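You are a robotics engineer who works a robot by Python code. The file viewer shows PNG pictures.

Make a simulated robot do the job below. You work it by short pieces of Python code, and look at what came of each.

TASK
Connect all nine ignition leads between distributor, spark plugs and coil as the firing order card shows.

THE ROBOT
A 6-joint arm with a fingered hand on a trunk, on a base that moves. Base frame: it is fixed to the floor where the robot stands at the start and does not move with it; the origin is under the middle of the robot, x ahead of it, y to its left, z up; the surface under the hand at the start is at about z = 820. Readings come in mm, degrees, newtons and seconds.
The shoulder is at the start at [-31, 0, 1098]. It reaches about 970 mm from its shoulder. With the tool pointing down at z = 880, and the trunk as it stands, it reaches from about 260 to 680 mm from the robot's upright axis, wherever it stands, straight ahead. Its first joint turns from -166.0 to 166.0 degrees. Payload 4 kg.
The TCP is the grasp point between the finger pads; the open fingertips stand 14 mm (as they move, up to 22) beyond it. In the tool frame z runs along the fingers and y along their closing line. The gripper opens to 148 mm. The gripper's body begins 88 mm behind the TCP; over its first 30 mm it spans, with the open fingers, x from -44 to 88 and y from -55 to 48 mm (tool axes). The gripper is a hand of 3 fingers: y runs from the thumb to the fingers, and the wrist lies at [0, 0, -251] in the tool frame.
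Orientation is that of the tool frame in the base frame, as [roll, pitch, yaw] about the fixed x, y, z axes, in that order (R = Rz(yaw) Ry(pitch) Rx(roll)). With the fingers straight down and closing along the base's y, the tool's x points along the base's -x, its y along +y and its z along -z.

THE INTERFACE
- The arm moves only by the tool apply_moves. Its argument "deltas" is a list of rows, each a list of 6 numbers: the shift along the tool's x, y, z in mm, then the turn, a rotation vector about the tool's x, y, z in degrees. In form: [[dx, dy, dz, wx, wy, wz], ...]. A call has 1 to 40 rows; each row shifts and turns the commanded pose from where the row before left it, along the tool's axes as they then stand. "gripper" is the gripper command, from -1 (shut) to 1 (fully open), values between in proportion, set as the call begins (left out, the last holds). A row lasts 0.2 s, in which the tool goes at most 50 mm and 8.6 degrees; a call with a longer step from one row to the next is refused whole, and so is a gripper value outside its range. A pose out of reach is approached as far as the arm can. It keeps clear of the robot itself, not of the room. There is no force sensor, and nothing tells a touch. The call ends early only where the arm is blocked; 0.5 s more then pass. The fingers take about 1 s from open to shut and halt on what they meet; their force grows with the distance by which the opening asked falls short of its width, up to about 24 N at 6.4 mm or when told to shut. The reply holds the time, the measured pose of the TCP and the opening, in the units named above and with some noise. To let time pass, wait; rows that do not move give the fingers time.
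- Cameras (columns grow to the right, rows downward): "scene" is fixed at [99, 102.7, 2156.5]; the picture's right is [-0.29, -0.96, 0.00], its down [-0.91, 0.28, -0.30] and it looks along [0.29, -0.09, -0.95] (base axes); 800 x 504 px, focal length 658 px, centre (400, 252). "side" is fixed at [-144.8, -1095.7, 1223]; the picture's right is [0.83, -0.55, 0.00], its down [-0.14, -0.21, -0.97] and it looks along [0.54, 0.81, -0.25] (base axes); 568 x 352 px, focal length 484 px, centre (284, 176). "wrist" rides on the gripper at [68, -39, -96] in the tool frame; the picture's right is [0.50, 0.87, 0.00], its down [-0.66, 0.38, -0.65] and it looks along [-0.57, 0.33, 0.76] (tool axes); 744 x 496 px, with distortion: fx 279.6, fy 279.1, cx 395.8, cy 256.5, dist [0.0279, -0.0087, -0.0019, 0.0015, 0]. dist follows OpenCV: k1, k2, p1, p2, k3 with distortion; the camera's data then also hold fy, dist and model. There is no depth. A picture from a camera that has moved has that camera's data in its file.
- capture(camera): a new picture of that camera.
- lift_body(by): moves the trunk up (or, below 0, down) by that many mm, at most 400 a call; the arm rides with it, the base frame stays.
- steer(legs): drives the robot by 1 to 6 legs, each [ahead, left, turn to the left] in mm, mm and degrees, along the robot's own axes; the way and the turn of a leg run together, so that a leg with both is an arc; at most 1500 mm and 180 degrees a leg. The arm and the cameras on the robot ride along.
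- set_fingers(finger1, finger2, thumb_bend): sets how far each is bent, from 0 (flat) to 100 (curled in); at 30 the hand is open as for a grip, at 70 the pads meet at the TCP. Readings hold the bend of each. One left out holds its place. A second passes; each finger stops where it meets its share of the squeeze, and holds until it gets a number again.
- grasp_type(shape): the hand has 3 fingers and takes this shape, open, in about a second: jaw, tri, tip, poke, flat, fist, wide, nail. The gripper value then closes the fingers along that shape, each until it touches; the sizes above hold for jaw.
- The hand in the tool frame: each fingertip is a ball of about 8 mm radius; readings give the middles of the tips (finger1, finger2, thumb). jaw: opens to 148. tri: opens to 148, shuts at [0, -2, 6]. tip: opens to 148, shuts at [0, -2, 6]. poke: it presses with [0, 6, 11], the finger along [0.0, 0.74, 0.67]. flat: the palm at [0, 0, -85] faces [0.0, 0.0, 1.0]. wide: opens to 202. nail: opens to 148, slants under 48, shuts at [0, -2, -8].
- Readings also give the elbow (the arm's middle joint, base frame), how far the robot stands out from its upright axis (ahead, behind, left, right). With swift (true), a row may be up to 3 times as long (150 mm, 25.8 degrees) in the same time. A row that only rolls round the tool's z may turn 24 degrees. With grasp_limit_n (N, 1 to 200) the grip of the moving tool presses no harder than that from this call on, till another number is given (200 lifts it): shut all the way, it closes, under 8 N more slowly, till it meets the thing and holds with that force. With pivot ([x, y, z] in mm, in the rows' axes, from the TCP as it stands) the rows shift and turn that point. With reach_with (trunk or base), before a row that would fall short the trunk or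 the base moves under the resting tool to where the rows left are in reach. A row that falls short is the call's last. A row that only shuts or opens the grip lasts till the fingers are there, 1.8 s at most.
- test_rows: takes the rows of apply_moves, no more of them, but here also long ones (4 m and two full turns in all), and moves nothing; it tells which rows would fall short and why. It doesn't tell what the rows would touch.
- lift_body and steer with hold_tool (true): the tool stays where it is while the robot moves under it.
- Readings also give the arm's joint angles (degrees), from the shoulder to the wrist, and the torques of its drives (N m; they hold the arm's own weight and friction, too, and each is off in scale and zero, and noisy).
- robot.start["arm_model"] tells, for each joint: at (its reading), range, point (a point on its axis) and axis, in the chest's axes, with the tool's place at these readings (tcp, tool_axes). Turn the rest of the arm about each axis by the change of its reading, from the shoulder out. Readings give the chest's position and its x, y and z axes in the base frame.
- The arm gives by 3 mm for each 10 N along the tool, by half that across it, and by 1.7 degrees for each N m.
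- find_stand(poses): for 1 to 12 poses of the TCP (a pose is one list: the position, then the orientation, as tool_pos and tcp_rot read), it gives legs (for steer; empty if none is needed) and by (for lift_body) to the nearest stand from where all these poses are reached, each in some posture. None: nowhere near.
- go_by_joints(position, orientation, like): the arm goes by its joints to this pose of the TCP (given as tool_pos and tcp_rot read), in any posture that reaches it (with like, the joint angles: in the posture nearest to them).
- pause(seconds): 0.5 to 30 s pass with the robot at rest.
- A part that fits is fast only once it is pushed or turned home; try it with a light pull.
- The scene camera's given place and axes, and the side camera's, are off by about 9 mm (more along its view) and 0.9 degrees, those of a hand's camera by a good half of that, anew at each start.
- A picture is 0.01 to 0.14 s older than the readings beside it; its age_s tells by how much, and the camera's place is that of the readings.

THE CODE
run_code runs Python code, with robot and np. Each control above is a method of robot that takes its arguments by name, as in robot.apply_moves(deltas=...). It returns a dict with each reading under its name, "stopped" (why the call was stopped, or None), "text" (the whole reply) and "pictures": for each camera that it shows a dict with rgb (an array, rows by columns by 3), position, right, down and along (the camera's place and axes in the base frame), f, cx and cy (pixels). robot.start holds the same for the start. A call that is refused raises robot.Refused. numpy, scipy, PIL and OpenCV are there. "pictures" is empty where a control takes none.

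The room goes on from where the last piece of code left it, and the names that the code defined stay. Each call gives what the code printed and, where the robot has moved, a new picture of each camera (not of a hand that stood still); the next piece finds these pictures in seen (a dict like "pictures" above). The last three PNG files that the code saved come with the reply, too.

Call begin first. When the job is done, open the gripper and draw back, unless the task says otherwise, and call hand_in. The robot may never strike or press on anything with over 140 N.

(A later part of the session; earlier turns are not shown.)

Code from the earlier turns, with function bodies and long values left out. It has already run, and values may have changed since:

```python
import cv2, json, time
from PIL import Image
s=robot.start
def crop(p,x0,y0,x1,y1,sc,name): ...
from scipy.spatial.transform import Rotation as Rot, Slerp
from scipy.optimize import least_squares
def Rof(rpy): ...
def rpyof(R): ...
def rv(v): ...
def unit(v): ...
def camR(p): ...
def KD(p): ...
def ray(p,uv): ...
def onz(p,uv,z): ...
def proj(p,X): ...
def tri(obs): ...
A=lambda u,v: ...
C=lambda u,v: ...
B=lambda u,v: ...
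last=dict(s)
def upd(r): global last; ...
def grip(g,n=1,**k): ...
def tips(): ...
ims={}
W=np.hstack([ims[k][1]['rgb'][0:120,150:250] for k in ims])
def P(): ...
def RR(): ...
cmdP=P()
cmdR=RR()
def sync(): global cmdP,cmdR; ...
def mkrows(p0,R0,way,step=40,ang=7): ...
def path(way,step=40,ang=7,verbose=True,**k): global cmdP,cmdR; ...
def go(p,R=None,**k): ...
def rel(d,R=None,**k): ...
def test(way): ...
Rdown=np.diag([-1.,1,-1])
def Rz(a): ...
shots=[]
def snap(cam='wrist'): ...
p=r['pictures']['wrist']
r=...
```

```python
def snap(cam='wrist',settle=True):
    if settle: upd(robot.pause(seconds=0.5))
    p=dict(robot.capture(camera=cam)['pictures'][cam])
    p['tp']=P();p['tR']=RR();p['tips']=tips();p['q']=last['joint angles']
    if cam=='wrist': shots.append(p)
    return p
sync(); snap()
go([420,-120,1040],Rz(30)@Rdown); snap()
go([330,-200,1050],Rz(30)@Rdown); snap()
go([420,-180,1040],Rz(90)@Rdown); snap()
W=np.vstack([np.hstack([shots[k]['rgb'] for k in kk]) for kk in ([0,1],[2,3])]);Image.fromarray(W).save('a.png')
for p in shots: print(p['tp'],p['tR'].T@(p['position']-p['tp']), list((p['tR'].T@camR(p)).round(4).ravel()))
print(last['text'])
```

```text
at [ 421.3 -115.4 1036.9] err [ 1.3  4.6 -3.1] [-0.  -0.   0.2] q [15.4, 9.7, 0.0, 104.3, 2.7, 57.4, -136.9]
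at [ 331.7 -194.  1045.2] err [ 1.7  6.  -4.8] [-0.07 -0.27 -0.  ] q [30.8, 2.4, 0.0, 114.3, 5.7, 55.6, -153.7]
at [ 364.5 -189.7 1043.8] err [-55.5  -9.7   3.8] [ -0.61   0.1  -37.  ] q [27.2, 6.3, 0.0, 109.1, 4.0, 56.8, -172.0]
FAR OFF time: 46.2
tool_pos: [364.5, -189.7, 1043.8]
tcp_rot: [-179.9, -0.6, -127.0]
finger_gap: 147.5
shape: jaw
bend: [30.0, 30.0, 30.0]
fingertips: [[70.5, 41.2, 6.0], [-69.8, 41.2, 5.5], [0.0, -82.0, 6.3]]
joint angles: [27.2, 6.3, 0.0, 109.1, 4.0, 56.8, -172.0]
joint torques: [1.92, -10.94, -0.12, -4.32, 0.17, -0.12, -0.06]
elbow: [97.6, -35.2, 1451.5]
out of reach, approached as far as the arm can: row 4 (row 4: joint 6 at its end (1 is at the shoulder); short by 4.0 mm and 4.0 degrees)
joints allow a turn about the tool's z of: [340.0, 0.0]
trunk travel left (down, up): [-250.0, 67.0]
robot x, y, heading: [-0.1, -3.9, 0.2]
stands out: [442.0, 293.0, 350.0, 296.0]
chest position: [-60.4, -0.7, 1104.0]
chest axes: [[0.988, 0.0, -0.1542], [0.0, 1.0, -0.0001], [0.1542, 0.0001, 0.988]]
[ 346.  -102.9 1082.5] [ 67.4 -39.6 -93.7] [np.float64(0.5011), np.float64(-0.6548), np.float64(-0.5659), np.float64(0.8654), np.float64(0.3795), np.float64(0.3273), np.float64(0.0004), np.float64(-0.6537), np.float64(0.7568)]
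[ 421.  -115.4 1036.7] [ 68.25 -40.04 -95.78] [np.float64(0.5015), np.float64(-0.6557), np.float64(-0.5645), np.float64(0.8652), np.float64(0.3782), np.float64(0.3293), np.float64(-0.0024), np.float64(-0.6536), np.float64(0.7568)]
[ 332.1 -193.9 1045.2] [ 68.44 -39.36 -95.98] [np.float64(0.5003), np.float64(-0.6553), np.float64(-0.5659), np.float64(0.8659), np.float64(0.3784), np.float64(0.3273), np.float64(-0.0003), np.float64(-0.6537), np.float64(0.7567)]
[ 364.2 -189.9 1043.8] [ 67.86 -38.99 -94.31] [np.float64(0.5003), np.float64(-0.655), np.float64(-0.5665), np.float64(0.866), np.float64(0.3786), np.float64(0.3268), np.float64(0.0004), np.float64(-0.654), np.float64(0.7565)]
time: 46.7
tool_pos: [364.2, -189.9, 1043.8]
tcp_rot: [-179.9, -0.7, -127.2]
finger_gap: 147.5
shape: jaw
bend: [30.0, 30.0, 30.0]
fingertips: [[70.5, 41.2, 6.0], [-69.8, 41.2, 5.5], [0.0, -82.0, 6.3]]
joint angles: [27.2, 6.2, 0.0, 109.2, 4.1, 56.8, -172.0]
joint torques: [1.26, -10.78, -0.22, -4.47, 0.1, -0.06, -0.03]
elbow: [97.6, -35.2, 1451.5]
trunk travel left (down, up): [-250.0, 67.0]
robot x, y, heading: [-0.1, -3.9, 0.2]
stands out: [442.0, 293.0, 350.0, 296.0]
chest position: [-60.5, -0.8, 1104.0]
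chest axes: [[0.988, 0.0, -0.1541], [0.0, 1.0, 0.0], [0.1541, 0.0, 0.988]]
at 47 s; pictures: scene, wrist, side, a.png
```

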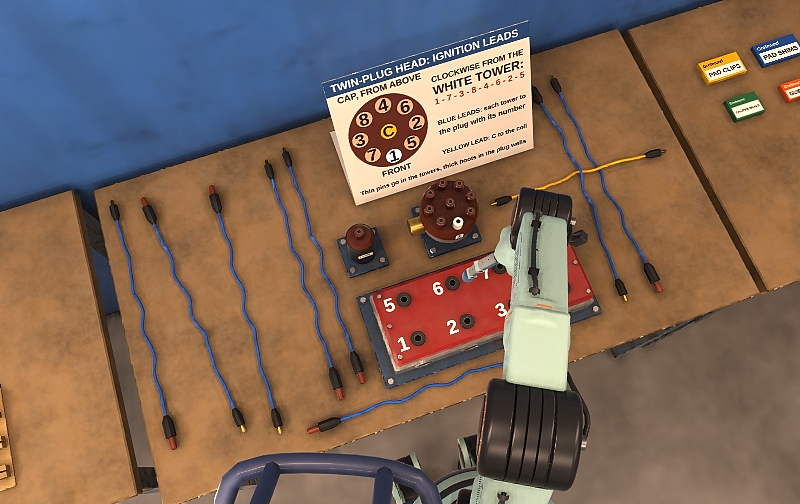

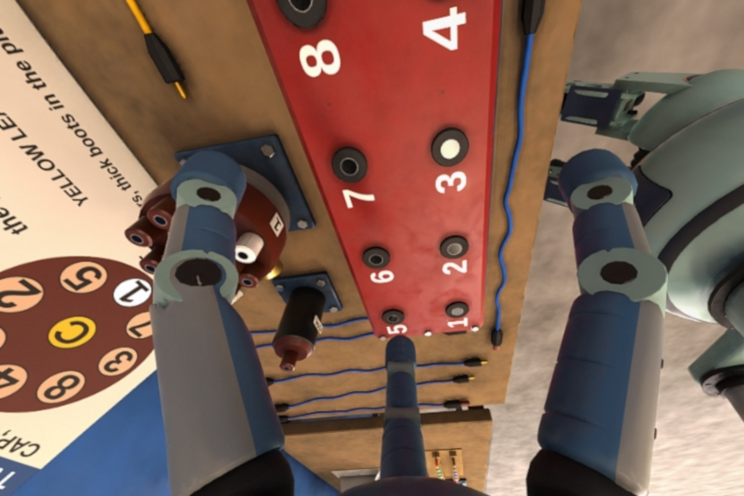

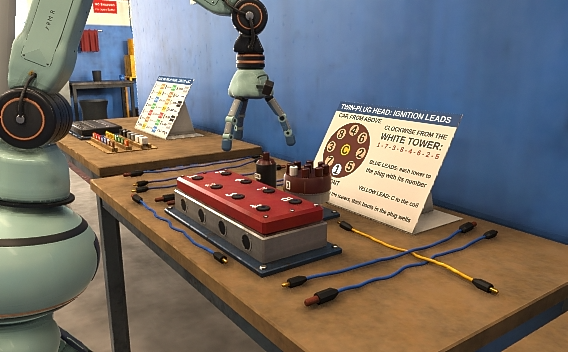

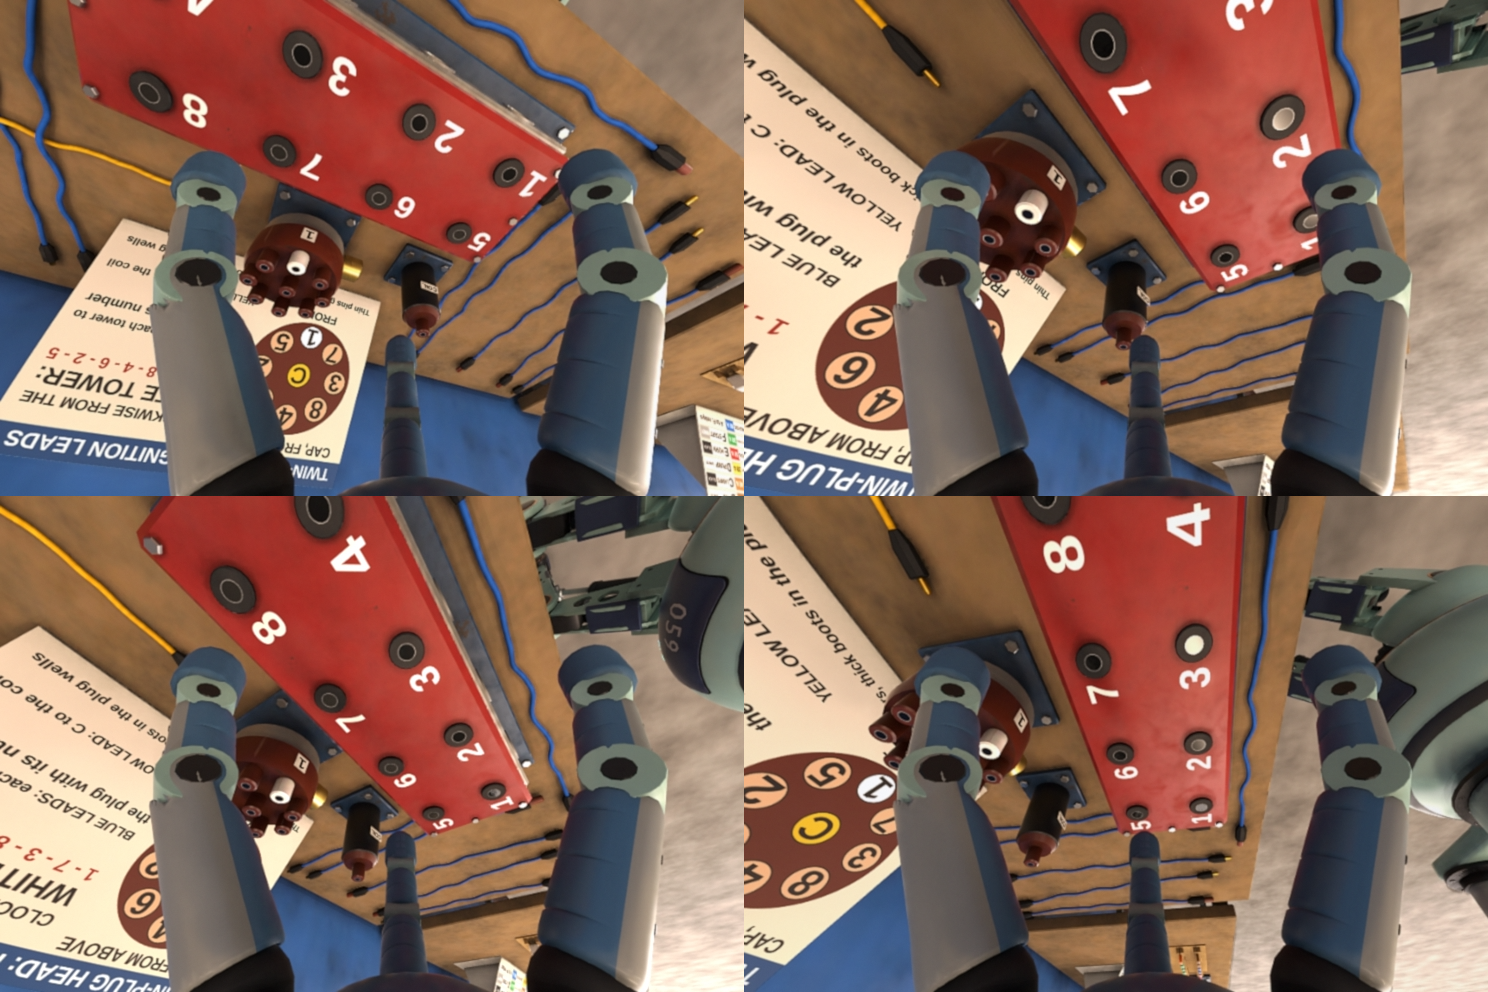

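```python
sync()
go([400,-100,1040],Rz(-30)@Rdown)
log=[]
for i,(p,a) in enumerate([([400,-100,1040],-30),([450,-100,1040],-30),([400,-100,1040],-30),([400,-150,1040],-30),([400,-100,1040],-30),([400,-100,1000],-30),([400,-100,1040],-30),([400,-100,1040],-90),([400,-100,1040],-30)]):
    go(p,Rz(a)@Rdown,verbose=False); q=snap()
    print(p,a,'tp',q['tp']-p,'cam',q['position']-(np.array(p)+Rz(a)@Rdown@np.array([68,-39,-96])),np.degrees(Rot.from_matrix(RR()@(Rz(a)@Rdown).T).as_rotvec()),last['joint angles'])
g=[cv2.cvtColor(q['rgb'],cv2.COLOR_RGB2GRAY).astype(np.float32)[0:140,200:560] for q in shots[-9:]]
for i in (2,4,6,8): print(cv2.phaseCorrelate(g[0],g[i]))
```

```text
at [ 402.4  -98.1 1040.9] err [2.4 1.9 0.9] [ 0.09 -0.05  0.1 ] q [13.9, 6.4, 0.0, 108.3, 2.5, 56.7, -75.3]
[400, -100, 1040] -30 tp [2.2 1.9 0.7] cam [ 2.69  0.27 -0.2 ] [-0.05 -0.09  0.3 ] [14.0, 6.4, 0.0, 108.3, 2.6, 56.6, -75.5]
[450, -100, 1040] -30 tp [ 0.4 -0.8  2. ] cam [ 1.49 -0.93 -0.3 ] [-0.05 -0.09  0.3 ] [12.6, 13.1, 0.0, 98.4, 2.2, 59.9, -73.9]
[400, -100, 1040] -30 tp [-0.9  1.7  1.4] cam [ 0.89 -0.83  1.1 ] [-0.05 -0.09  0.3 ] [14.1, 6.2, 0.0, 108.6, 2.6, 56.6, -75.6]
[400, -150, 1040] -30 tp [1.1 1.8 1.5] cam [ 1.89  1.07 -0.3 ] [-0.05 -0.09  0.3 ] [20.4, 8.6, 0.0, 105.6, 3.7, 57.5, -82.5]
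[400, -100, 1040] -30 tp [3.9 1.  2.4] cam [ 2.99 -0.63  0.5 ] [ 0.26 -0.15  0.4 ] [14.1, 6.5, 0.0, 108.0, 2.9, 56.9, -75.9]
[400, -100, 1000] -30 tp [0.8 0.1 5.1] cam [ 1.69 -1.63  3.7 ] [ 0.26 -0.15  0.4 ] [14.1, 9.1, 0.0, 111.2, 3.1, 51.0, -76.3]
FAR OFF time: 57.6
tool_pos: [404.0, -98.9, 1046.9]
tcp_rot: [179.7, 0.2, 150.4]
finger_gap: 147.5
shape: jaw
bend: [30.0, 30.0, 30.0]
fingertips: [[70.5, 41.2, 6.0], [-69.8, 41.2, 5.5], [0.0, -82.0, 6.3]]
joint angles: [14.1, 6.1, 0.0, 107.7, 2.9, 57.4, -75.8]
joint torques: [1.2, -10.41, -0.3, -4.72, 0.14, 0.11, -0.09]
elbow: [100.3, -18.5, 1452.8]
joints allow a turn about the tool's z of: [240.0, -90.0]
trunk travel left (down, up): [-250.0, 67.0]
robot x, y, heading: [-0.2, -3.9, 0.2]
stands out: [494.0, 293.0, 350.0, 260.0]
chest position: [-60.5, -0.8, 1103.9]
chest axes: [[0.988, 0.0, -0.1543], [0.0, 1.0, 0.0], [0.1543, 0.0, 0.988]]
[400, -100, 1040] -30 tp [4.  1.  6.5] cam [ 3.39 -1.43  5.8 ] [ 0.21 -0.24  0.4 ] [14.1, 6.2, 0.0, 107.7, 2.9, 57.4, -75.9]
[400, -100, 1040] -90 tp [-2.2  1.2 -6.8] cam [-1.1 -0.5 -6.6] [ 0.2  0.2 -0.3] [14.3, 6.6, 0.0, 109.5, 2.8, 55.5, -15.5]
FAR OFF time: 62.9
tool_pos: [395.5, -99.4, 1033.3]
tcp_rot: [180.0, -0.3, 149.8]
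finger_gap: 147.5
shape: jaw
bend: [30.0, 30.0, 30.0]
fingertips: [[70.5, 41.2, 6.0], [-69.8, 41.2, 5.5], [0.0, -82.0, 6.3]]
joint angles: [14.2, 6.6, 0.0, 109.6, 2.8, 55.5, -75.4]
joint torques: [0.18, -10.75, -0.3, -4.44, -0.01, -0.01, -0.02]
elbow: [103.8, -16.5, 1448.4]
joints allow a turn about the tool's z of: [240.0, -90.0]
trunk travel left (down, up): [-250.0, 67.0]
robot x, y, heading: [-0.1, -3.9, 0.2]
stands out: [488.0, 293.0, 350.0, 260.0]
chest position: [-60.5, -0.8, 1104.0]
chest axes: [[0.988, 0.0, -0.1542], [0.0, 1.0, 0.0], [0.1542, 0.0, 0.988]]
[400, -100, 1040] -30 tp [-4.5  0.7 -6.7] cam [-2.41  0.77 -7.  ] [ 0.06  0.31 -0.4 ] [14.2, 6.6, 0.0, 109.6, 2.7, 55.5, -75.3]
((0.9866000500796872, 3.332221085835286), 0.8570095268296607)
((-0.342892030664359, -4.216117346931114), 0.8581234182104652)
((0.8338203160029707, -4.768783643884532), 0.5535029252370198)
((-0.4689810713560689, 11.8030591476736), 0.5614353332622551)
at 63 s; pictures: scene, wrist, side
```

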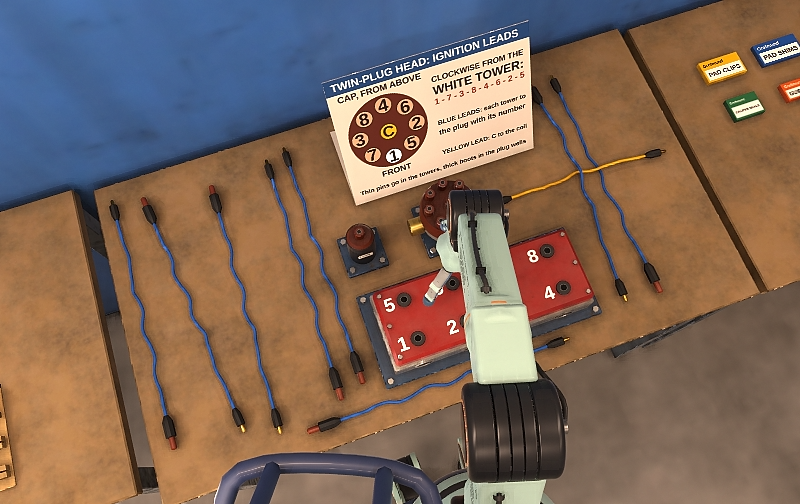

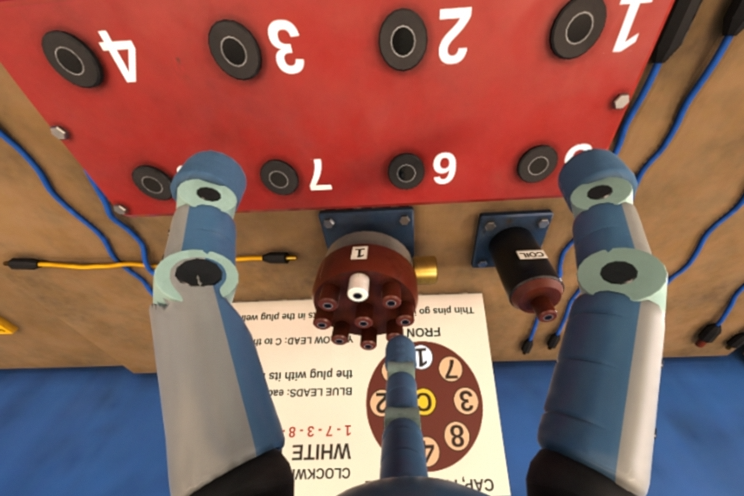

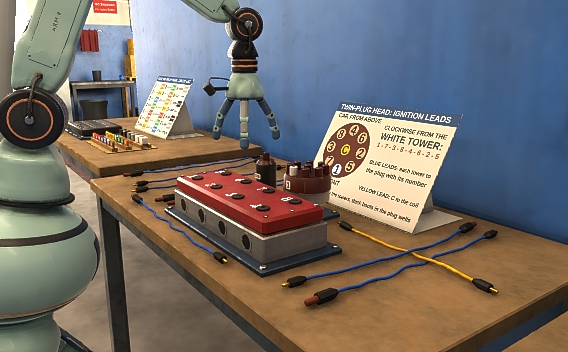

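```python
am=s['arm_model'];q0=np.array(am['at']);AX=np.array(am['axis']);PT=np.array(am['point']);RNG=np.array(am['range'])
JI=[0,1,3,4,5,6]
def fk(q,chp=None,chR=None,full=False):
    if chp is None: chp=np.array(last['chest position']);chR=np.array(last['chest axes']).T
    R=np.eye(3);t=np.zeros(3);pts=[];axs=[]
    for j in JI:
        a=AX[j]/np.linalg.norm(AX[j]);pts.append(chp+chR@(R@PT[j]+t));axs.append(chR@R@a)
        Rj=Rot.from_rotvec(a*np.radians(q[j]-q0[j])).as_matrix()
        t=t+R@(PT[j]-Rj@PT[j]);R=R@Rj
    p=chp+chR@(R@np.array(am['tcp'])+t);Rt=chR@R@np.array(am['tool_axes']).T
    return (p,Rt,np.array(pts),np.array(axs)) if full else (p,Rt)
for q in shots: print(q['tp'],fk(q['q'])[0]-q['tp'], fk(q['q'])[0]+fk(q['q'])[1]@np.array([68,-39,-96])-q['position'])
def rep(tag):
    print(tag,'cmd',cmdP,'tp',P()-cmdP,'fk',fk(last['joint angles'])[0]-cmdP,last['joint angles'],last['time'])
rep('0')
for d,st in [([0,0,2],2),([0,0,2],2),([0,0,2],2),([0,0,-2],2),([0,0,-2],2),([2,0,0],2),([2,0,0],2),([0,2,0],2),([0,2,0],2),([0,0,-40],5),([0,0,40],5),([0,0,-40],40),([0,0,40],40)]:
    rows,p,R=mkrows(cmdP,cmdR,[(cmdP+d,None)],st);upd(robot.apply_moves(deltas=rows));cmdP=p;rep(str(d))
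    if st>2: upd(robot.apply_moves(deltas=[[0]*6]*5));rep('  wait')
```

```text
[ 346.  -102.9 1082.5] [-0.89  0.32 -0.73] [-1.4   0.8   1.57]
[ 421.  -115.4 1036.7] [-0.62 -0.58  1.01] [-0.71  0.37  1.25]
[ 332.1 -193.9 1045.2] [-0.48 -1.74  1.7 ] [-0.1  -1.22  1.77]
[ 364.2 -189.9 1043.8] [0.21 0.83 0.3 ] [0.12 0.57 1.87]
[ 402.2  -98.1 1040.7] [-0.27 -1.79  1.62] [-0.96 -0.49  2.35]
[ 450.4 -100.8 1042. ] [ 0.39  0.09 -0.54] [-0.62 -0.22  1.82]
[ 399.1  -98.3 1041.4] [ 0.77 -1.89  0.87] [-1.05  0.3   1.14]
[ 401.1 -148.2 1041.5] [ 0.96 -0.49  0.3 ] [ 0.1  -0.26  2.04]
[ 403.9  -99.  1042.4] [-1.13 -0.71  0.8 ] [-0.37 -0.03  2.57]
[ 400.8  -99.9 1005.1] [ 0.48 -0.96  1.12] [-0.72 -0.16  2.25]
[ 404.   -99.  1046.5] [-0.97 -0.56  0.65] [-0.67  0.9   1.08]
[ 397.8  -98.8 1033.2] [-0.23 -2.12  1.22] [-0.83 -0.54  1.29]
[ 395.5  -99.3 1033.3] [ 1.45 -1.04  0.56] [-0.21 -0.94  1.2 ]
0 cmd [ 395.5  -99.4 1033.3] tp [0.  0.1 0. ] fk [ 1.45 -0.94  0.56] [14.2, 6.6, 0.0, 109.6, 2.7, 55.5, -75.3] 63.4
[0, 0, 2] cmd [ 395.5  -99.4 1035.3] tp [ 0.7  0.  -0.3] fk [ 1.78 -0.9   1.21] [14.2, 6.4, 0.0, 109.4, 2.7, 55.8, -75.3] 63.9
[0, 0, 2] cmd [ 395.5  -99.4 1037.3] tp [ 0.9 -0.5 -0.6] fk [ 1.16 -1.46  0.54] [14.3, 6.3, 0.0, 109.3, 2.7, 56.1, -75.2] 64.4
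[0, 0, 2] cmd [ 395.5  -99.4 1039.3] tp [ 1.8 -1.   1.6] fk [ 1.38 -1.33  1.69] [14.3, 6.1, 0.0, 109.0, 2.7, 56.6, -75.2] 64.9
[0, 0, -2] cmd [ 395.5  -99.4 1037.3] tp [1.1 0.6 0.6] fk [ 1.89 -1.53  2.33] [14.3, 6.2, 0.0, 109.1, 2.7, 56.3, -75.3] 65.4
[0, 0, -2] cmd [ 395.5  -99.4 1035.3] tp [1.9 0.1 0. ] fk [ 1.63 -1.58  1.73] [14.3, 6.4, 0.0, 109.3, 2.7, 56.0, -75.3] 65.9
[2, 0, 0] cmd [ 397.5  -99.4 1035.3] tp [ 2.1 -0.8  0.3] fk [ 1.69 -2.09  1.51] [14.3, 6.7, 0.0, 108.9, 2.7, 56.1, -75.3] 66.4
[2, 0, 0] cmd [ 399.5  -99.4 1035.3] tp [ 1.1 -1.4 -1.2] fk [ 2.2  -1.08  2.05] [14.1, 6.9, 0.0, 108.5, 2.7, 56.2, -75.1] 66.9
[0, 2, 0] cmd [ 399.5  -97.4 1035.3] tp [2.  0.5 0.6] fk [ 1.64 -0.85  1.73] [13.8, 6.8, 0.0, 108.7, 2.6, 56.1, -74.8] 67.4
[0, 2, 0] cmd [ 399.5  -95.4 1035.3] tp [ 1.8 -0.3  0.4] fk [ 2.88 -1.69  0.7 ] [13.6, 7.0, 0.0, 108.6, 2.6, 56.0, -74.5] 68.0
[0, 0, -40] cmd [399.5 -95.4 995.3] tp [0.6 0.1 0.8] fk [ 1.89 -0.52  2.03] [13.3, 9.9, 0.0, 111.7, 2.8, 50.0, -74.6] 70.1
  wait cmd [399.5 -95.4 995.3] tp [0.6 0.1 0.9] fk [ 1.94 -0.52  1.99] [13.3, 9.9, 0.0, 111.7, 2.8, 50.0, -74.6] 71.1
[0, 0, 40] cmd [ 399.5  -95.4 1035.3] tp [ 1.8  1.2 -0.4] fk [ 1.97 -0.67  0.82] [13.5, 6.9, 0.0, 108.7, 2.6, 56.1, -74.4] 73.1
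  wait cmd [ 399.5  -95.4 1035.3] tp [ 1.7  1.3 -0.5] fk [ 2.45 -0.78  0.87] [13.5, 6.9, 0.0, 108.7, 2.6, 56.0, -74.4] 74.2
[0, 0, -40] cmd [399.5 -95.4 995.3] tp [ 2.  -0.6  0.4] fk [ 1.71 -0.51  1.31] [13.3, 10.0, 0.0, 111.7, 2.8, 50.0, -74.6] 74.9
  wait cmd [399.5 -95.4 995.3] tp [ 1.8 -0.5  0. ] fk [ 2.18 -0.62  1.21] [13.3, 10.0, 0.0, 111.7, 2.8, 49.9, -74.6] 76.0
[0, 0, 40] cmd [ 399.5  -95.4 1035.3] tp [ 2.7 -1.6 -3.5] fk [ 2.16 -1.66 -1.58] [13.6, 7.0, 0.0, 109.0, 2.6, 55.5, -74.5] 76.7
  wait cmd [ 399.5  -95.4 1035.3] tp [ 2.8 -1.5 -3.7] fk [ 1.62 -1.55 -2.25] [13.6, 7.1, 0.0, 109.0, 2.6, 55.6, -74.5] 77.7
at 78 s; pictures: scene, wrist, side
```

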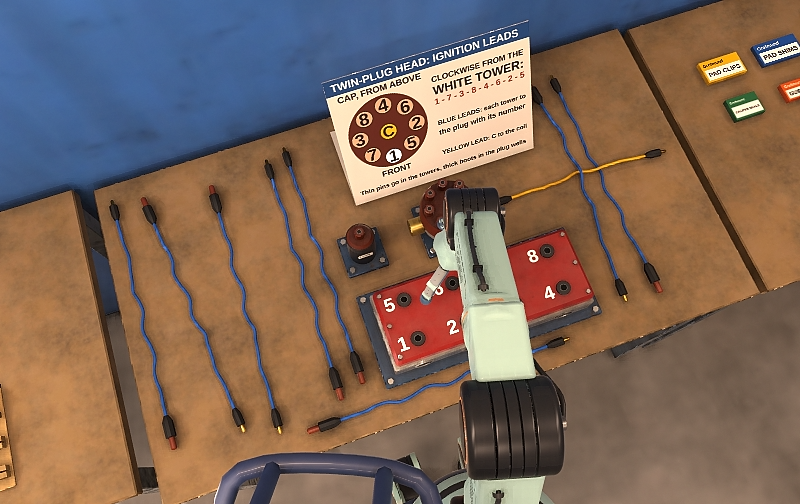

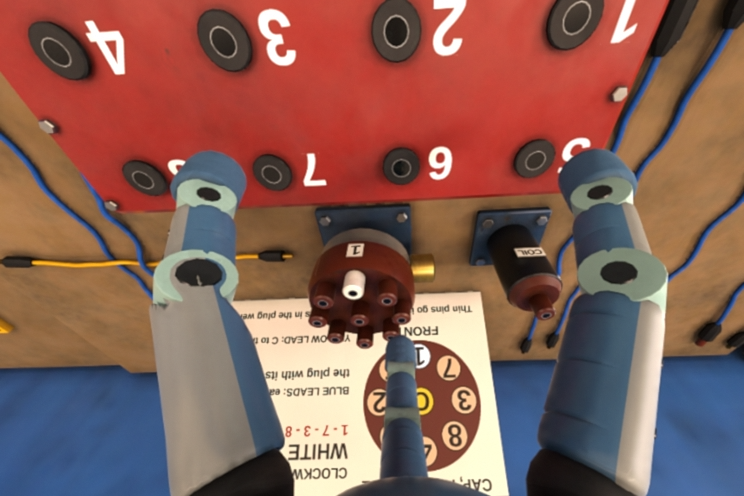

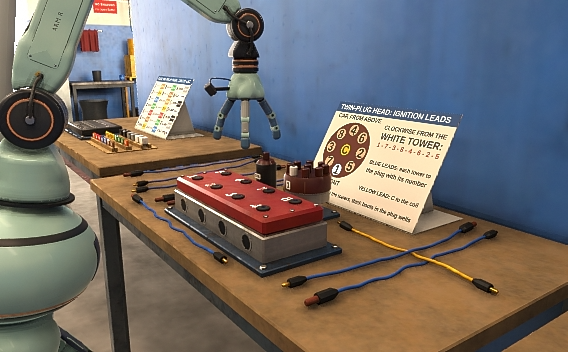

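```python
tN=np.mean([p['tR'].T@(p['position']-p['tp']) for p in shots],0)
RN=Rot.from_matrix([p['tR'].T@camR(p) for p in shots]).mean().as_matrix()
print(tN,RN)
def campose(p):
    U,_,V=np.linalg.svd(camR(p));R=U@V@RN.T
    return p['position']-R@tN,R
def meas():
    p=robot.capture(camera='wrist')['pictures']['wrist']
    return campose(p)
def sync():
    global cmdP,cmdR
    cmdP,cmdR=meas()
for i in range(6):
    rows,p,R=mkrows(cmdP,cmdR,[(cmdP+[0,0,1],None)],2);upd(robot.apply_moves(deltas=rows));cmdP=p
    print(meas()[0]-cmdP,P()-cmdP)
def raw(way,step=40,ang=7,**k):
    global cmdP,cmdR
    rows,p,R=mkrows(cmdP,cmdR,way,step,ang)
    for i in range(0,len(rows),40):
        r=upd(robot.apply_moves(deltas=rows[i:i+40],**k))
        if r['stopped'] or 'out of reach' in r['text']:
            print([l for l in r['text'].split('\n') if 'reach' in l or 'block' in l or 'stop' in l]); sync(); return False
    cmdP,cmdR=p,R
    return True
def go(p,R=None,step=25,ang=5,fix=1,verbose=False,**k):
    p=np.array(p,float);R=cmdR.copy() if R is None else R
    if not raw([(p,R)],step,ang,**k): raise RuntimeError('move failed at %s q %s'%(P(),last['joint angles']))
    for i in range(fix):
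        sync()
        e=np.linalg.norm(p-cmdP);ea=np.degrees(Rot.from_matrix(R@cmdR.T).magnitude())
        if e>25 or ea>6: raise RuntimeError('far off %s %s'%(p-cmdP,ea))
        if e<0.4 and ea<0.2: break
        if not raw([(p,R)],3,0.7): raise RuntimeError('fix failed')
    if verbose: m,mR=meas();print('at',m,'err',m-p,'q',last['joint angles'])
    return True
def snap(cam='wrist',settle=True):
    if settle: upd(robot.pause(seconds=0.5))
    p=dict(robot.capture(camera=cam)['pictures'][cam])
    p['tips']=tips();p['q']=last['joint angles']
    if cam=='wrist':
        p['tp'],p['tR']=campose(p); shots.append(p)
    return p
sync()
n0=len(shots)
for p,a in [([530,-140,1000],-30),([560,-140,1000],-90),([560,-130,1000],-150),([560,-120,1000],-200),([540,-140,1000],-100),([540,-140,1000],30),([530,40,1000],-30),([540,40,1000],-140)]:
    go([cmdP[0],cmdP[1],1010],None,fix=0);go(p,Rz(a)@Rdown,verbose=True);snap()
def sheet(ps,name,cols=2):
    ims=[(p['rgb'] if isinstance(p,dict) else p) for p in ps]
    while len(ims)%cols: ims.append(np.zeros_like(ims[0]))
    Image.fromarray(np.vstack([np.hstack(ims[i:i+cols]) for i in range(0,len(ims),cols)])).save(name)
sheet(shots[n0:n0+4],'a.png');sheet(shots[n0+4:],'b.png')
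```

```text
[ 67.17 -39.34 -94.99] [[ 0.5  -0.66 -0.57]
 [ 0.87  0.38  0.33]
 [-0.   -0.65  0.76]]
[ 3.09 -0.82 -1.79] [ 1.2 -0.8 -1.2]
[ 2.54 -1.96 -0.84] [ 2.8  0.  -1.5]
[ 3.   -0.03 -0.89] [ 2.2 -0.7  0.2]
[ 1.88 -0.84  0.4 ] [ 1.4  0.1 -1. ]
[ 1.76 -0.04  0.28] [ 1.7 -0.1 -0.4]
[ 0.68 -0.59  0.2 ] [ 2.2  0.  -0.5]
at [ 531.29 -140.05 1001.14] err [ 1.29 -0.05  1.14] q [14.7, 28.1, 0.0, 80.6, 2.6, 62.8, -75.9]
at [ 560.41 -138.5  1001.76] err [0.41 1.5  1.76] q [14.0, 32.5, 0.0, 72.5, 2.5, 66.4, -15.0]
at [ 560.27 -130.21  998.7 ] err [ 0.27 -0.21 -1.3 ] q [13.0, 31.8, 0.0, 74.0, 2.1, 65.3, 46.0]
at [ 561.04 -119.36  999.03] err [ 1.04  0.64 -0.97] q [12.1, 31.6, 0.0, 74.2, 2.3, 65.5, 96.7]
at [ 538.87 -138.64 1001.19] err [-1.13  1.36  1.19] q [14.3, 29.3, 0.0, 78.7, 2.3, 63.7, -5.0]
at [ 539.41 -139.56 1000.49] err [-0.59  0.44  0.49] q [14.5, 29.4, 0.0, 78.2, 2.8, 63.8, -135.6]
at [529.82  40.31 999.16] err [-0.18  0.31 -0.84] q [-4.3, 25.5, 0.0, 85.0, -0.6, 60.7, -55.7]
at [540.32  42.01 998.29] err [ 0.32  2.01 -1.71] q [-4.4, 26.9, 0.0, 82.7, -0.7, 61.5, 54.5]
at 122 s; pictures: scene, wrist, side, a.png, b.png
```

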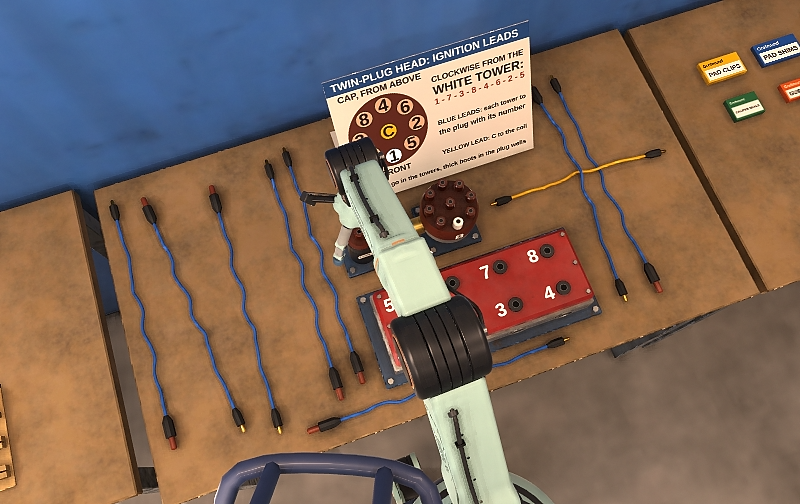

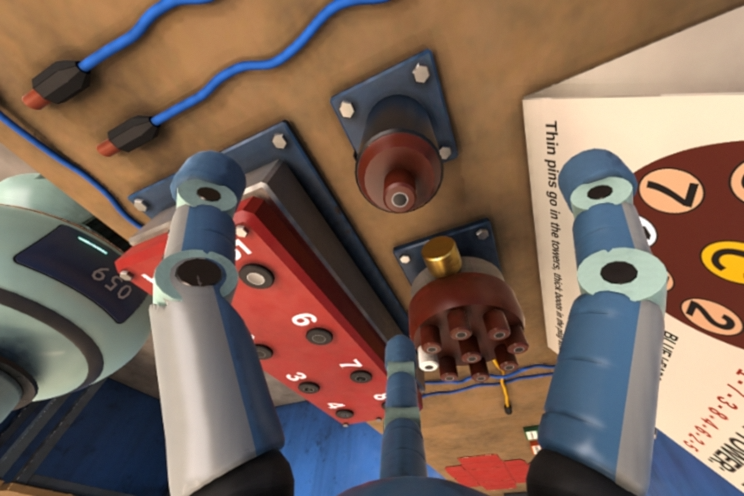

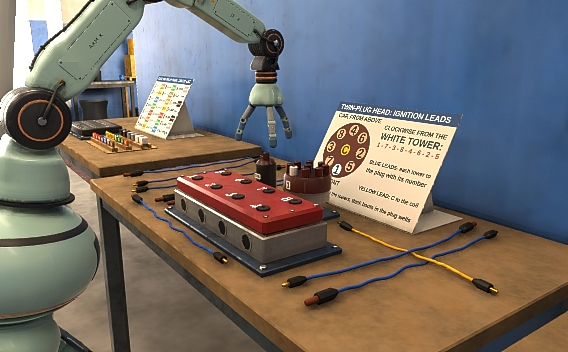

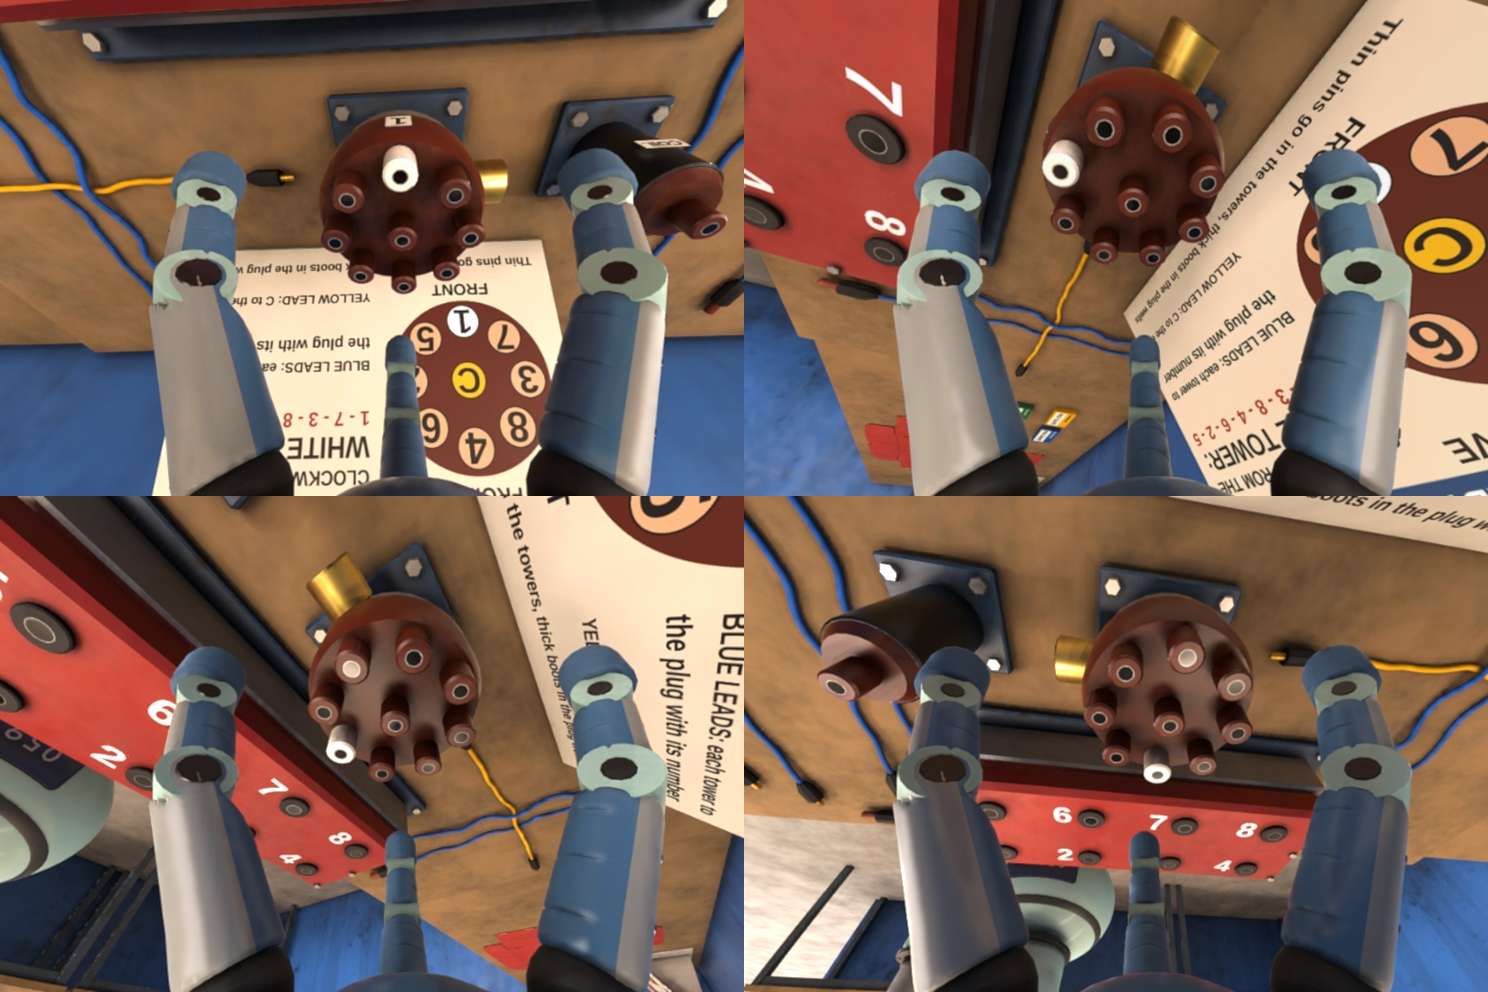

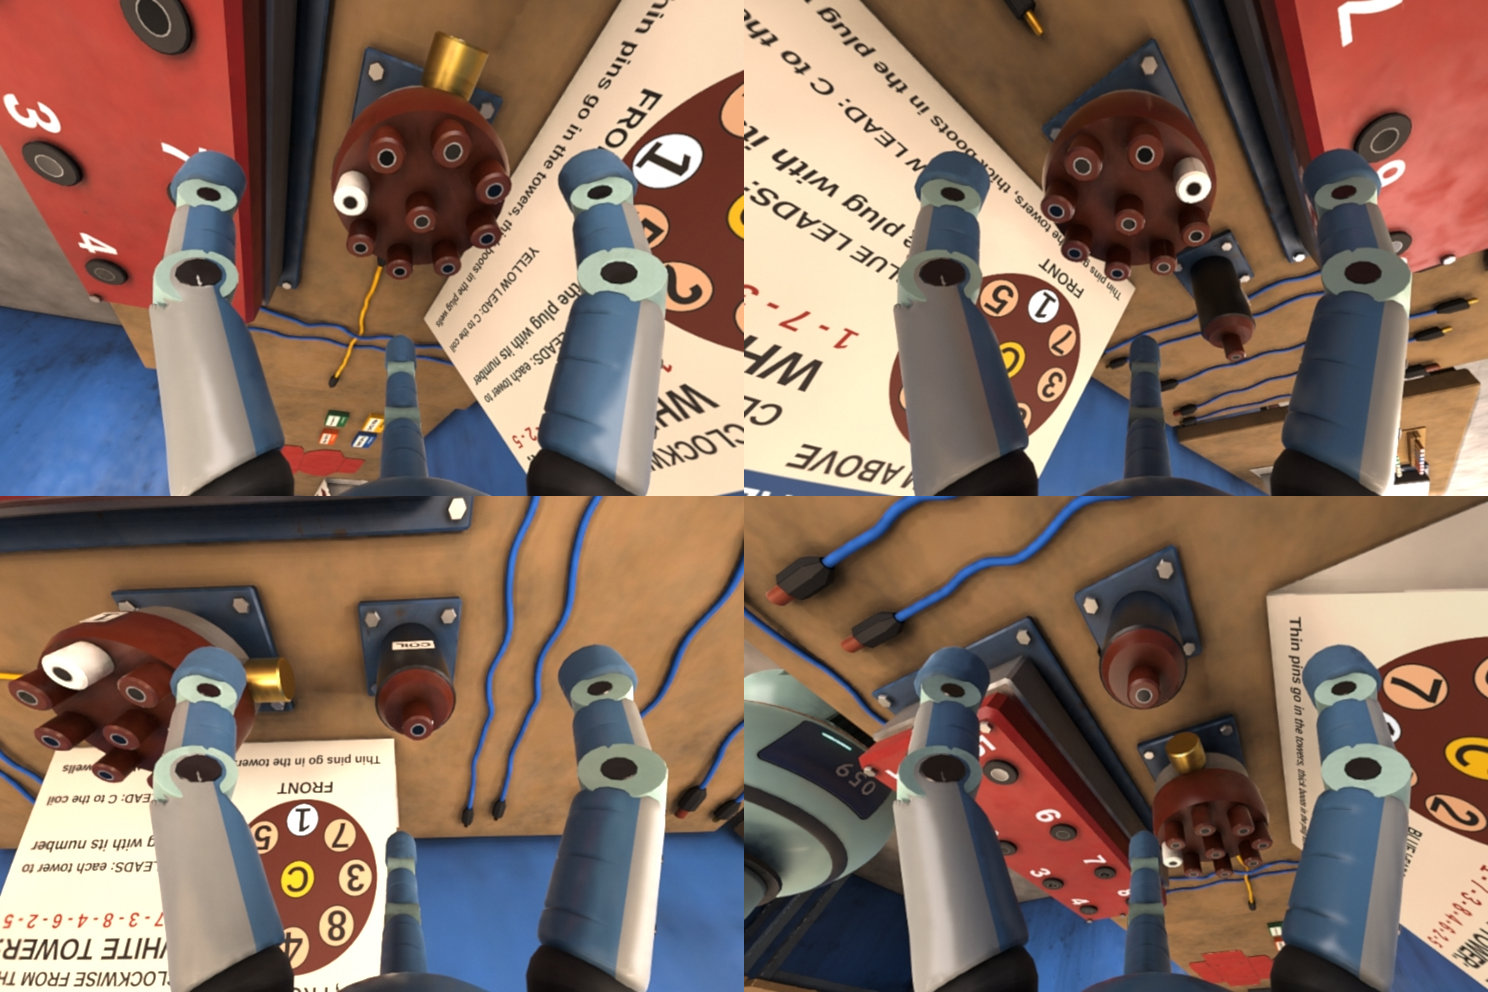

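```python
from scipy.ndimage import map_coordinates, gaussian_filter
man={0:dict(T1=(400,177),T7=(455,196),T3=(470,238),T8=(449,273),T4=(403,287),T6=(360,274),T2=(334,242),T5=(347,200),TC=(402,240),K=(709,229)),
1:dict(T1=(316,172),T7=(360,129),T3=(429,135),T8=(463,184),T4=(450,232),T6=(409,258),T2=(359,255),T5=(321,223),TC=(388,204)),
2:dict(T1=(340,258),T7=(323,217),T3=(351,172),T8=(413,162),T4=(460,195),T6=(461,241),T2=(428,272),T5=(381,278),TC=(395,229)),
5:dict(T1=(449,188),T5=(401,155),T2=(337,165),T6=(312,211),T4=(331,254),T8=(373,273),T3=(419,267),T7=(452,236),TC=(385,223)),
6:dict(K=(418,234)),7:dict(K=(399,200),w5=(256,278),w6=(318,337))}
pts={}
for n in ['T1','T7','T3','T8','T4','T6','T2','T5','TC','K']:
    X,e=tri([(shots[n0+i],m[n]) for i,m in man.items() if n in m]);pts[n]=X;print(n,X,np.abs(e).max())
w0=dict(w1=(509,173),w2=(419,121),w3=(302,54),w5=(459,232),w6=(379,196),w7=(279,150),w8=(150,91))
w1=dict(w1=(577,26),w2=(402,38),w3=(233,49),w4=(72,58),w5=(538,162),w6=(406,171),w7=(279,177),w8=(153,182))
w2=dict(w1=(457,310),w2=(454,247),w3=(450,147),w5=(393,317),w6=(376,257),w7=(349,165),w8=(301,3))
w3=dict(w4=(319,13),w8=(233,94))
for i in range(1,9):
    n='w%d'%i
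    X,e=tri([(shots[k],m[n]) for k,m in [(0,w0),(12,w1),(3,w2),(2,w3)] if n in m]);pts[n]=X;print(n,X,np.abs(e).max())
def warp(p,X,half=16,res=0.2,ex=(0,-1,0),ey=(-1,0,0)):
    g=np.arange(-half,half+1e-6,res);U,V=np.meshgrid(g,g)
    Q=X+U[...,None]*np.array(ex)+V[...,None]*np.array(ey)
    uv=proj(p,Q.reshape(-1,3)).reshape(U.shape+(2,)).astype(np.float32)
    return cv2.remap(p['rgb'],uv[...,0],uv[...,1],cv2.INTER_CUBIC)
sheet([warp(shots[n0+i],pts[n]) for n in ['T1','T7','TC','K'] for i in range(8)]+[warp(shots[i],pts[n]) for n in ['w2','w7'] for i in range(8)],'a.png',8)
```

```text
T1 [ 513.97 -139.32  968.76] 7.6
T7 [ 523.85 -111.44  969.15] 6.6
T3 [550.93 -98.68 968.66] 5.9
T8 [ 578.19 -108.25  969.61] 6.2
T4 [ 590.8  -134.93  969.7 ] 6.2
T6 [ 581.09 -162.9   968.51] 6.7
T2 [ 554.38 -176.09  968.36] 7.5
T5 [ 526.38 -165.6   968.97] 8.3
TC [ 552.42 -137.18  968.5 ] 7.2
K [547.32  47.39 961.51] 15.6
w1 [321.35  -2.47 934.22] 12.0
w2 [325.36 -95.57 932.96] 10.9
w3 [ 329.88 -189.64  934.41] 10.5
w4 [ 334.92 -283.56  930.72] 8.4
w5 [394.61  -0.16 935.72] 5.9
w6 [400.06 -92.12 933.79] 6.6
w7 [ 404.63 -185.55  933.69] 6.2
w8 [ 408.01 -278.48  934.08] 7.7
at 122 s; pictures: a.png
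```

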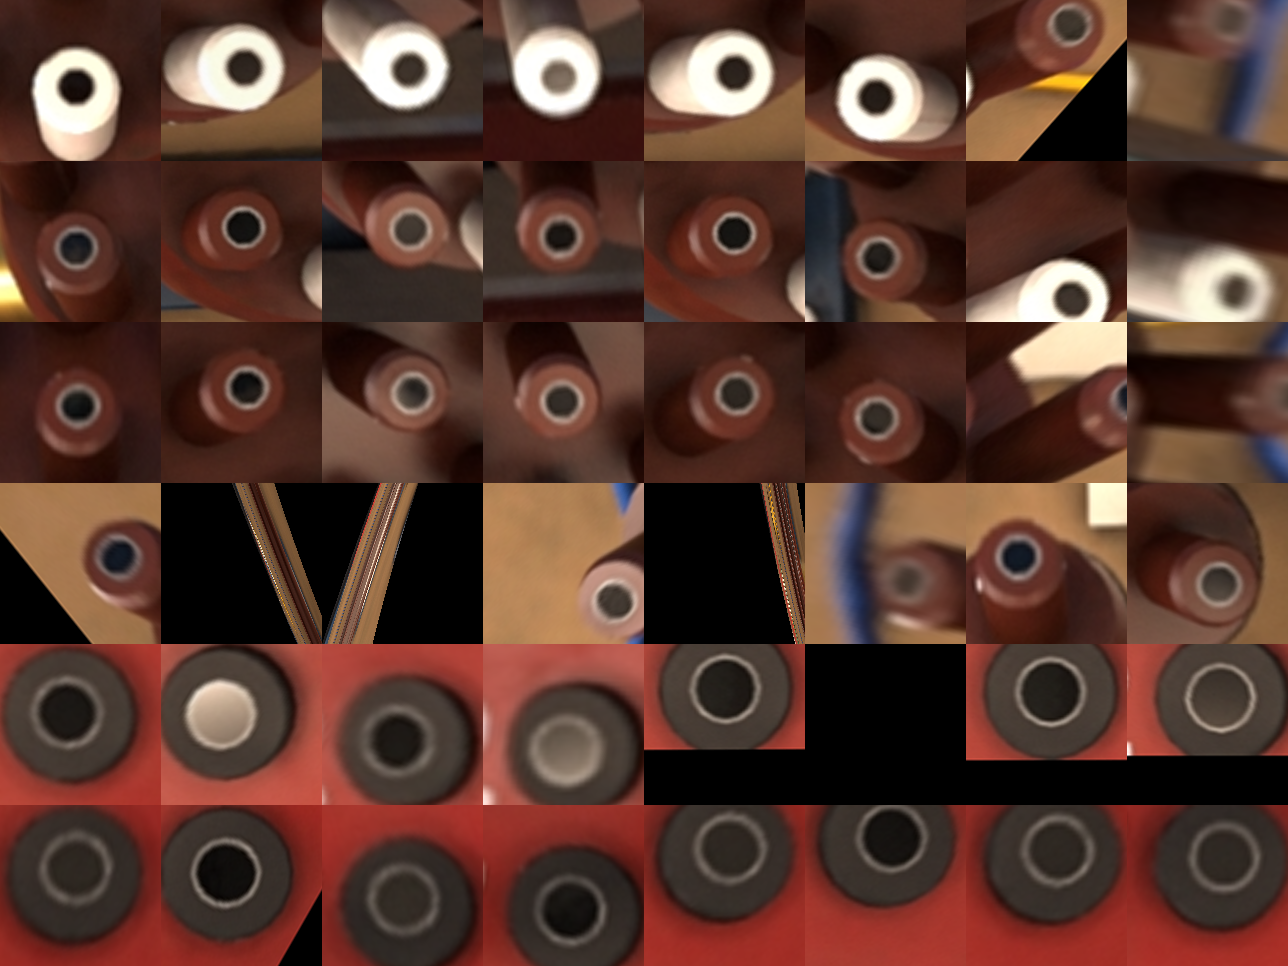

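```python
K0,D0=KD(shots[0])
obs=[(n0+i,n,np.array(uv,float)) for i,m in man.items() for n,uv in m.items()]+[(k,n,np.array(uv,float)) for k,m in [(0,w0),(12,w1),(3,w2),(2,w3)] for n,uv in m.items()]
for p in shots[:n0]:
    a,b=campose(p); p['tp']=(p['tp']+a)/2; p['tR']=b
def pj(tp,tR,X,ct,cR,fs=1.):
    c=(np.atleast_2d(X)-(tp+tR@ct))@(tR@cR)
    x=c[:,0]/c[:,2];y=c[:,1]/c[:,2];r2=x*x+y*y;k=1+D0[0]*r2+D0[1]*r2*r2
    xd=x*k+2*D0[2]*x*y+D0[3]*(r2+2*x*x);yd=y*k+D0[2]*(r2+2*y*y)+2*D0[3]*x*y
    return np.stack([K0[0,0]*fs*xd+K0[0,2],K0[1,1]*fs*yd+K0[1,2]],1)
def BA(obs,pts,sig=0.5,freef=False):
    names=sorted({o[1] for o in obs});ks=sorted({o[0] for o in obs})
    def un(x):
        ct=tN+x[:3];cR=rv(x[3:6])@RN;fs=1+x[6]/100
        X={n:x[7+3*i:10+3*i] for i,n in enumerate(names)};o=7+3*len(names)
        D={k:x[o+6*i:o+6*i+6] for i,k in enumerate(ks)}
        return ct,cR,fs,X,D
    grp={k:[o for o in obs if o[0]==k] for k in ks}
    def res(x):
        ct,cR,fs,X,D=un(x);r=[]
        for k in ks:
            p=shots[k];tp=p['tp']+D[k][:3];tR=rv(D[k][3:])@p['tR']
            r.append(((pj(tp,tR,np.array([X[o[1]] for o in grp[k]]),ct,cR,fs)-np.array([o[2] for o in grp[k]]))/sig).ravel())
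        for k in ks: r.append(D[k][:3]/0.7);r.append(D[k][3:]/0.1)
        r.append(x[:3]/10);r.append(x[3:6]/1.);r.append(x[6:7]/(2 if freef else 1e-3))
        return np.concatenate(r)
    x0=np.concatenate([np.zeros(7)]+[pts[n] for n in names]+[np.zeros(6*len(ks))])
    S=least_squares(res,x0,loss='soft_l1',f_scale=2)
    ct,cR,fs,X,D=un(S.x);cov=np.linalg.inv(S.jac.T@S.jac)
    print('mount',S.x[:7],'sd',np.sqrt(np.diag(cov))[:7],'rms px',np.sqrt(np.mean(S.fun[:2*len(obs)]**2))*sig,'pose rms',np.sqrt(np.mean(np.array(list(D.values()))**2,0)))
    return ct,cR,fs,X,D
ct,cR,fs,X,D=BA(obs,pts,0.7)
for n in X: print(n,X[n])
_=BA(obs,pts,0.7,True)
```

```text
mount [10.39 -9.05 -0.44 -0.37 -0.27  0.06  0.  ] sd [0.99 0.86 9.93 0.25 0.24 0.23 0.  ] rms px 0.43897015667820033 pose rms [0.39 0.44 0.3  0.02 0.01 0.04]
K [543.45  52.03 952.59]
T1 [ 507.95 -139.95  952.05]
T2 [ 553.72 -182.41  951.95]
T3 [550.27 -93.67 951.81]
T4 [ 595.68 -135.58  952.75]
T5 [ 521.93 -170.17  952.47]
T6 [ 584.28 -167.55  951.96]
T7 [ 519.33 -108.06  952.48]
T8 [ 581.46 -105.18  952.6 ]
TC [ 551.72 -137.91  951.66]
w1 [314.91  -0.11 923.46]
w2 [318.93 -98.36 921.24]
w3 [ 323.64 -198.13  921.65]
w4 [ 327.89 -293.97  924.4 ]
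w5 [394.14   5.17 921.02]
w6 [398.99 -94.59 920.85]
w7 [ 403.58 -194.51  920.58]
w8 [ 406.24 -291.09  924.89]
mount [11.48 -9.57 -0.61 -0.38 -0.3   0.1   0.99] sd [1.4  0.98 9.94 0.25 0.24 0.23 0.89] rms px 0.42574156006005975 pose rms [0.45 0.41 0.29 0.02 0.01 0.04]
at 122 s; pictures: none, as the robot has not moved
```

```python
def ik(p,R,qi=None,chp=None,chR=None):
    q=np.array(last['joint angles'] if qi is None else qi,float)
    for it in range(60):
        pp,Rt,o,a=fk(q,chp,chR,True)
        e=np.concatenate([p-pp,200*Rot.from_matrix(R@Rt.T).as_rotvec()])
        if np.linalg.norm(e)<0.05: break
        J=np.vstack([np.cross(a,pp-o).T,200*a.T])
        dq=np.degrees(J.T@np.linalg.solve(J@J.T+25*np.eye(6),e))
        m=np.abs(dq).max()
        if m>12: dq*=12/m
        q[JI]+=dq
    return q,np.linalg.norm(e)
def margin(q): return np.minimum(q-RNG[:,0],RNG[:,1]-q)[JI].min()
def chk(way,p0=None,R0=None,qi=None,chp=None,chR=None):
    p=cmdP.copy() if p0 is None else np.array(p0,float);R=cmdR.copy() if R0 is None else R0
    q=np.array(last['joint angles'] if qi is None else qi,float);mm=999;me=0;mj=0
    for p1,R1 in way:
        p1=np.array(p1,float);R1=R if R1 is None else R1
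        w=Rot.from_matrix(R.T@R1).as_rotvec();n=max(1,int(max(np.linalg.norm(p1-p)/30,np.degrees(np.linalg.norm(w))/6)))
        for i in range(1,n+1):
            q2,e=ik(p+(p1-p)*i/n,R@Rot.from_rotvec(w*i/n).as_matrix(),q,chp,chR);mj=max(mj,np.abs(q2-q).max());q=q2
            mm=min(mm,margin(q));me=max(me,e)
        p,R=p1,R1
    return dict(q=q.round(0),margin=round(mm,1),err=round(me,1),jump=round(mj,1))
go([500,0,1060],Rz(-90)@Rdown,fix=0)
n1=len(shots)
for p,R in [([450,-20,1050],rv([35,0,0])@Rz(-120)@Rdown),([450,-180,1050],rv([-35,0,0])@Rz(-90)@Rdown),([450,-150,1050],rv([0,-35,0])@Rz(-30)@Rdown),([440,-150,1050],rv([0,25,0])@Rz(-30)@Rdown),([400,-250,1000],Rz(-90)@Rdown),([370,-60,990],Rz(-120)@Rdown),([370,-200,990],Rz(-200)@Rdown)]:
    c=chk([(p,R)]);print(c)
    if c['margin']>3 and c['err']<1:
        if p[2]<1040: go([p[0],p[1],1050],R,fix=0)
        go(p,R);snap()
sheet(shots[n1:n1+4],'a.png');sheet(shots[n1+4:],'b.png')
```

```text
{'q': array([20., 18.,  0., 98., 37., 74., -7.]), 'margin': np.float64(41.5), 'err': np.float64(0.0), 'jump': np.float64(5.7)}
{'q': array([  4.,  14.,   0., 103., -41.,  58.,  19.]), 'margin': np.float64(42.3), 'err': np.float64(0.0), 'jump': np.float64(7.8)}
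{'q': array([  26.,    0.,    0.,  125.,   53.,   22., -130.]), 'margin': np.float64(21.9), 'err': np.float64(0.0), 'jump': np.float64(29.0)}
{'q': array([ 15.,  30.,   0.,  74.,  -4.,  92., -75.]), 'margin': np.float64(22.7), 'err': np.float64(0.0), 'jump': np.float64(20.0)}
{'q': array([ 32.,  18.,   0., 100.,   6.,  55., -35.]), 'margin': np.float64(26.1), 'err': np.float64(0.0), 'jump': np.float64(4.4)}
{'q': array([  9.,   6.,   0., 119.,   2.,  46.,  20.]), 'margin': np.float64(27.5), 'err': np.float64(0.0), 'jump': np.float64(10.0)}
{'q': array([ 28.,  12.,   0., 111.,   5.,  49.,  79.]), 'margin': np.float64(27.8), 'err': np.float64(0.0), 'jump': np.float64(5.1)}
at 157 s; pictures: scene, wrist, side, a.png, b.png
```

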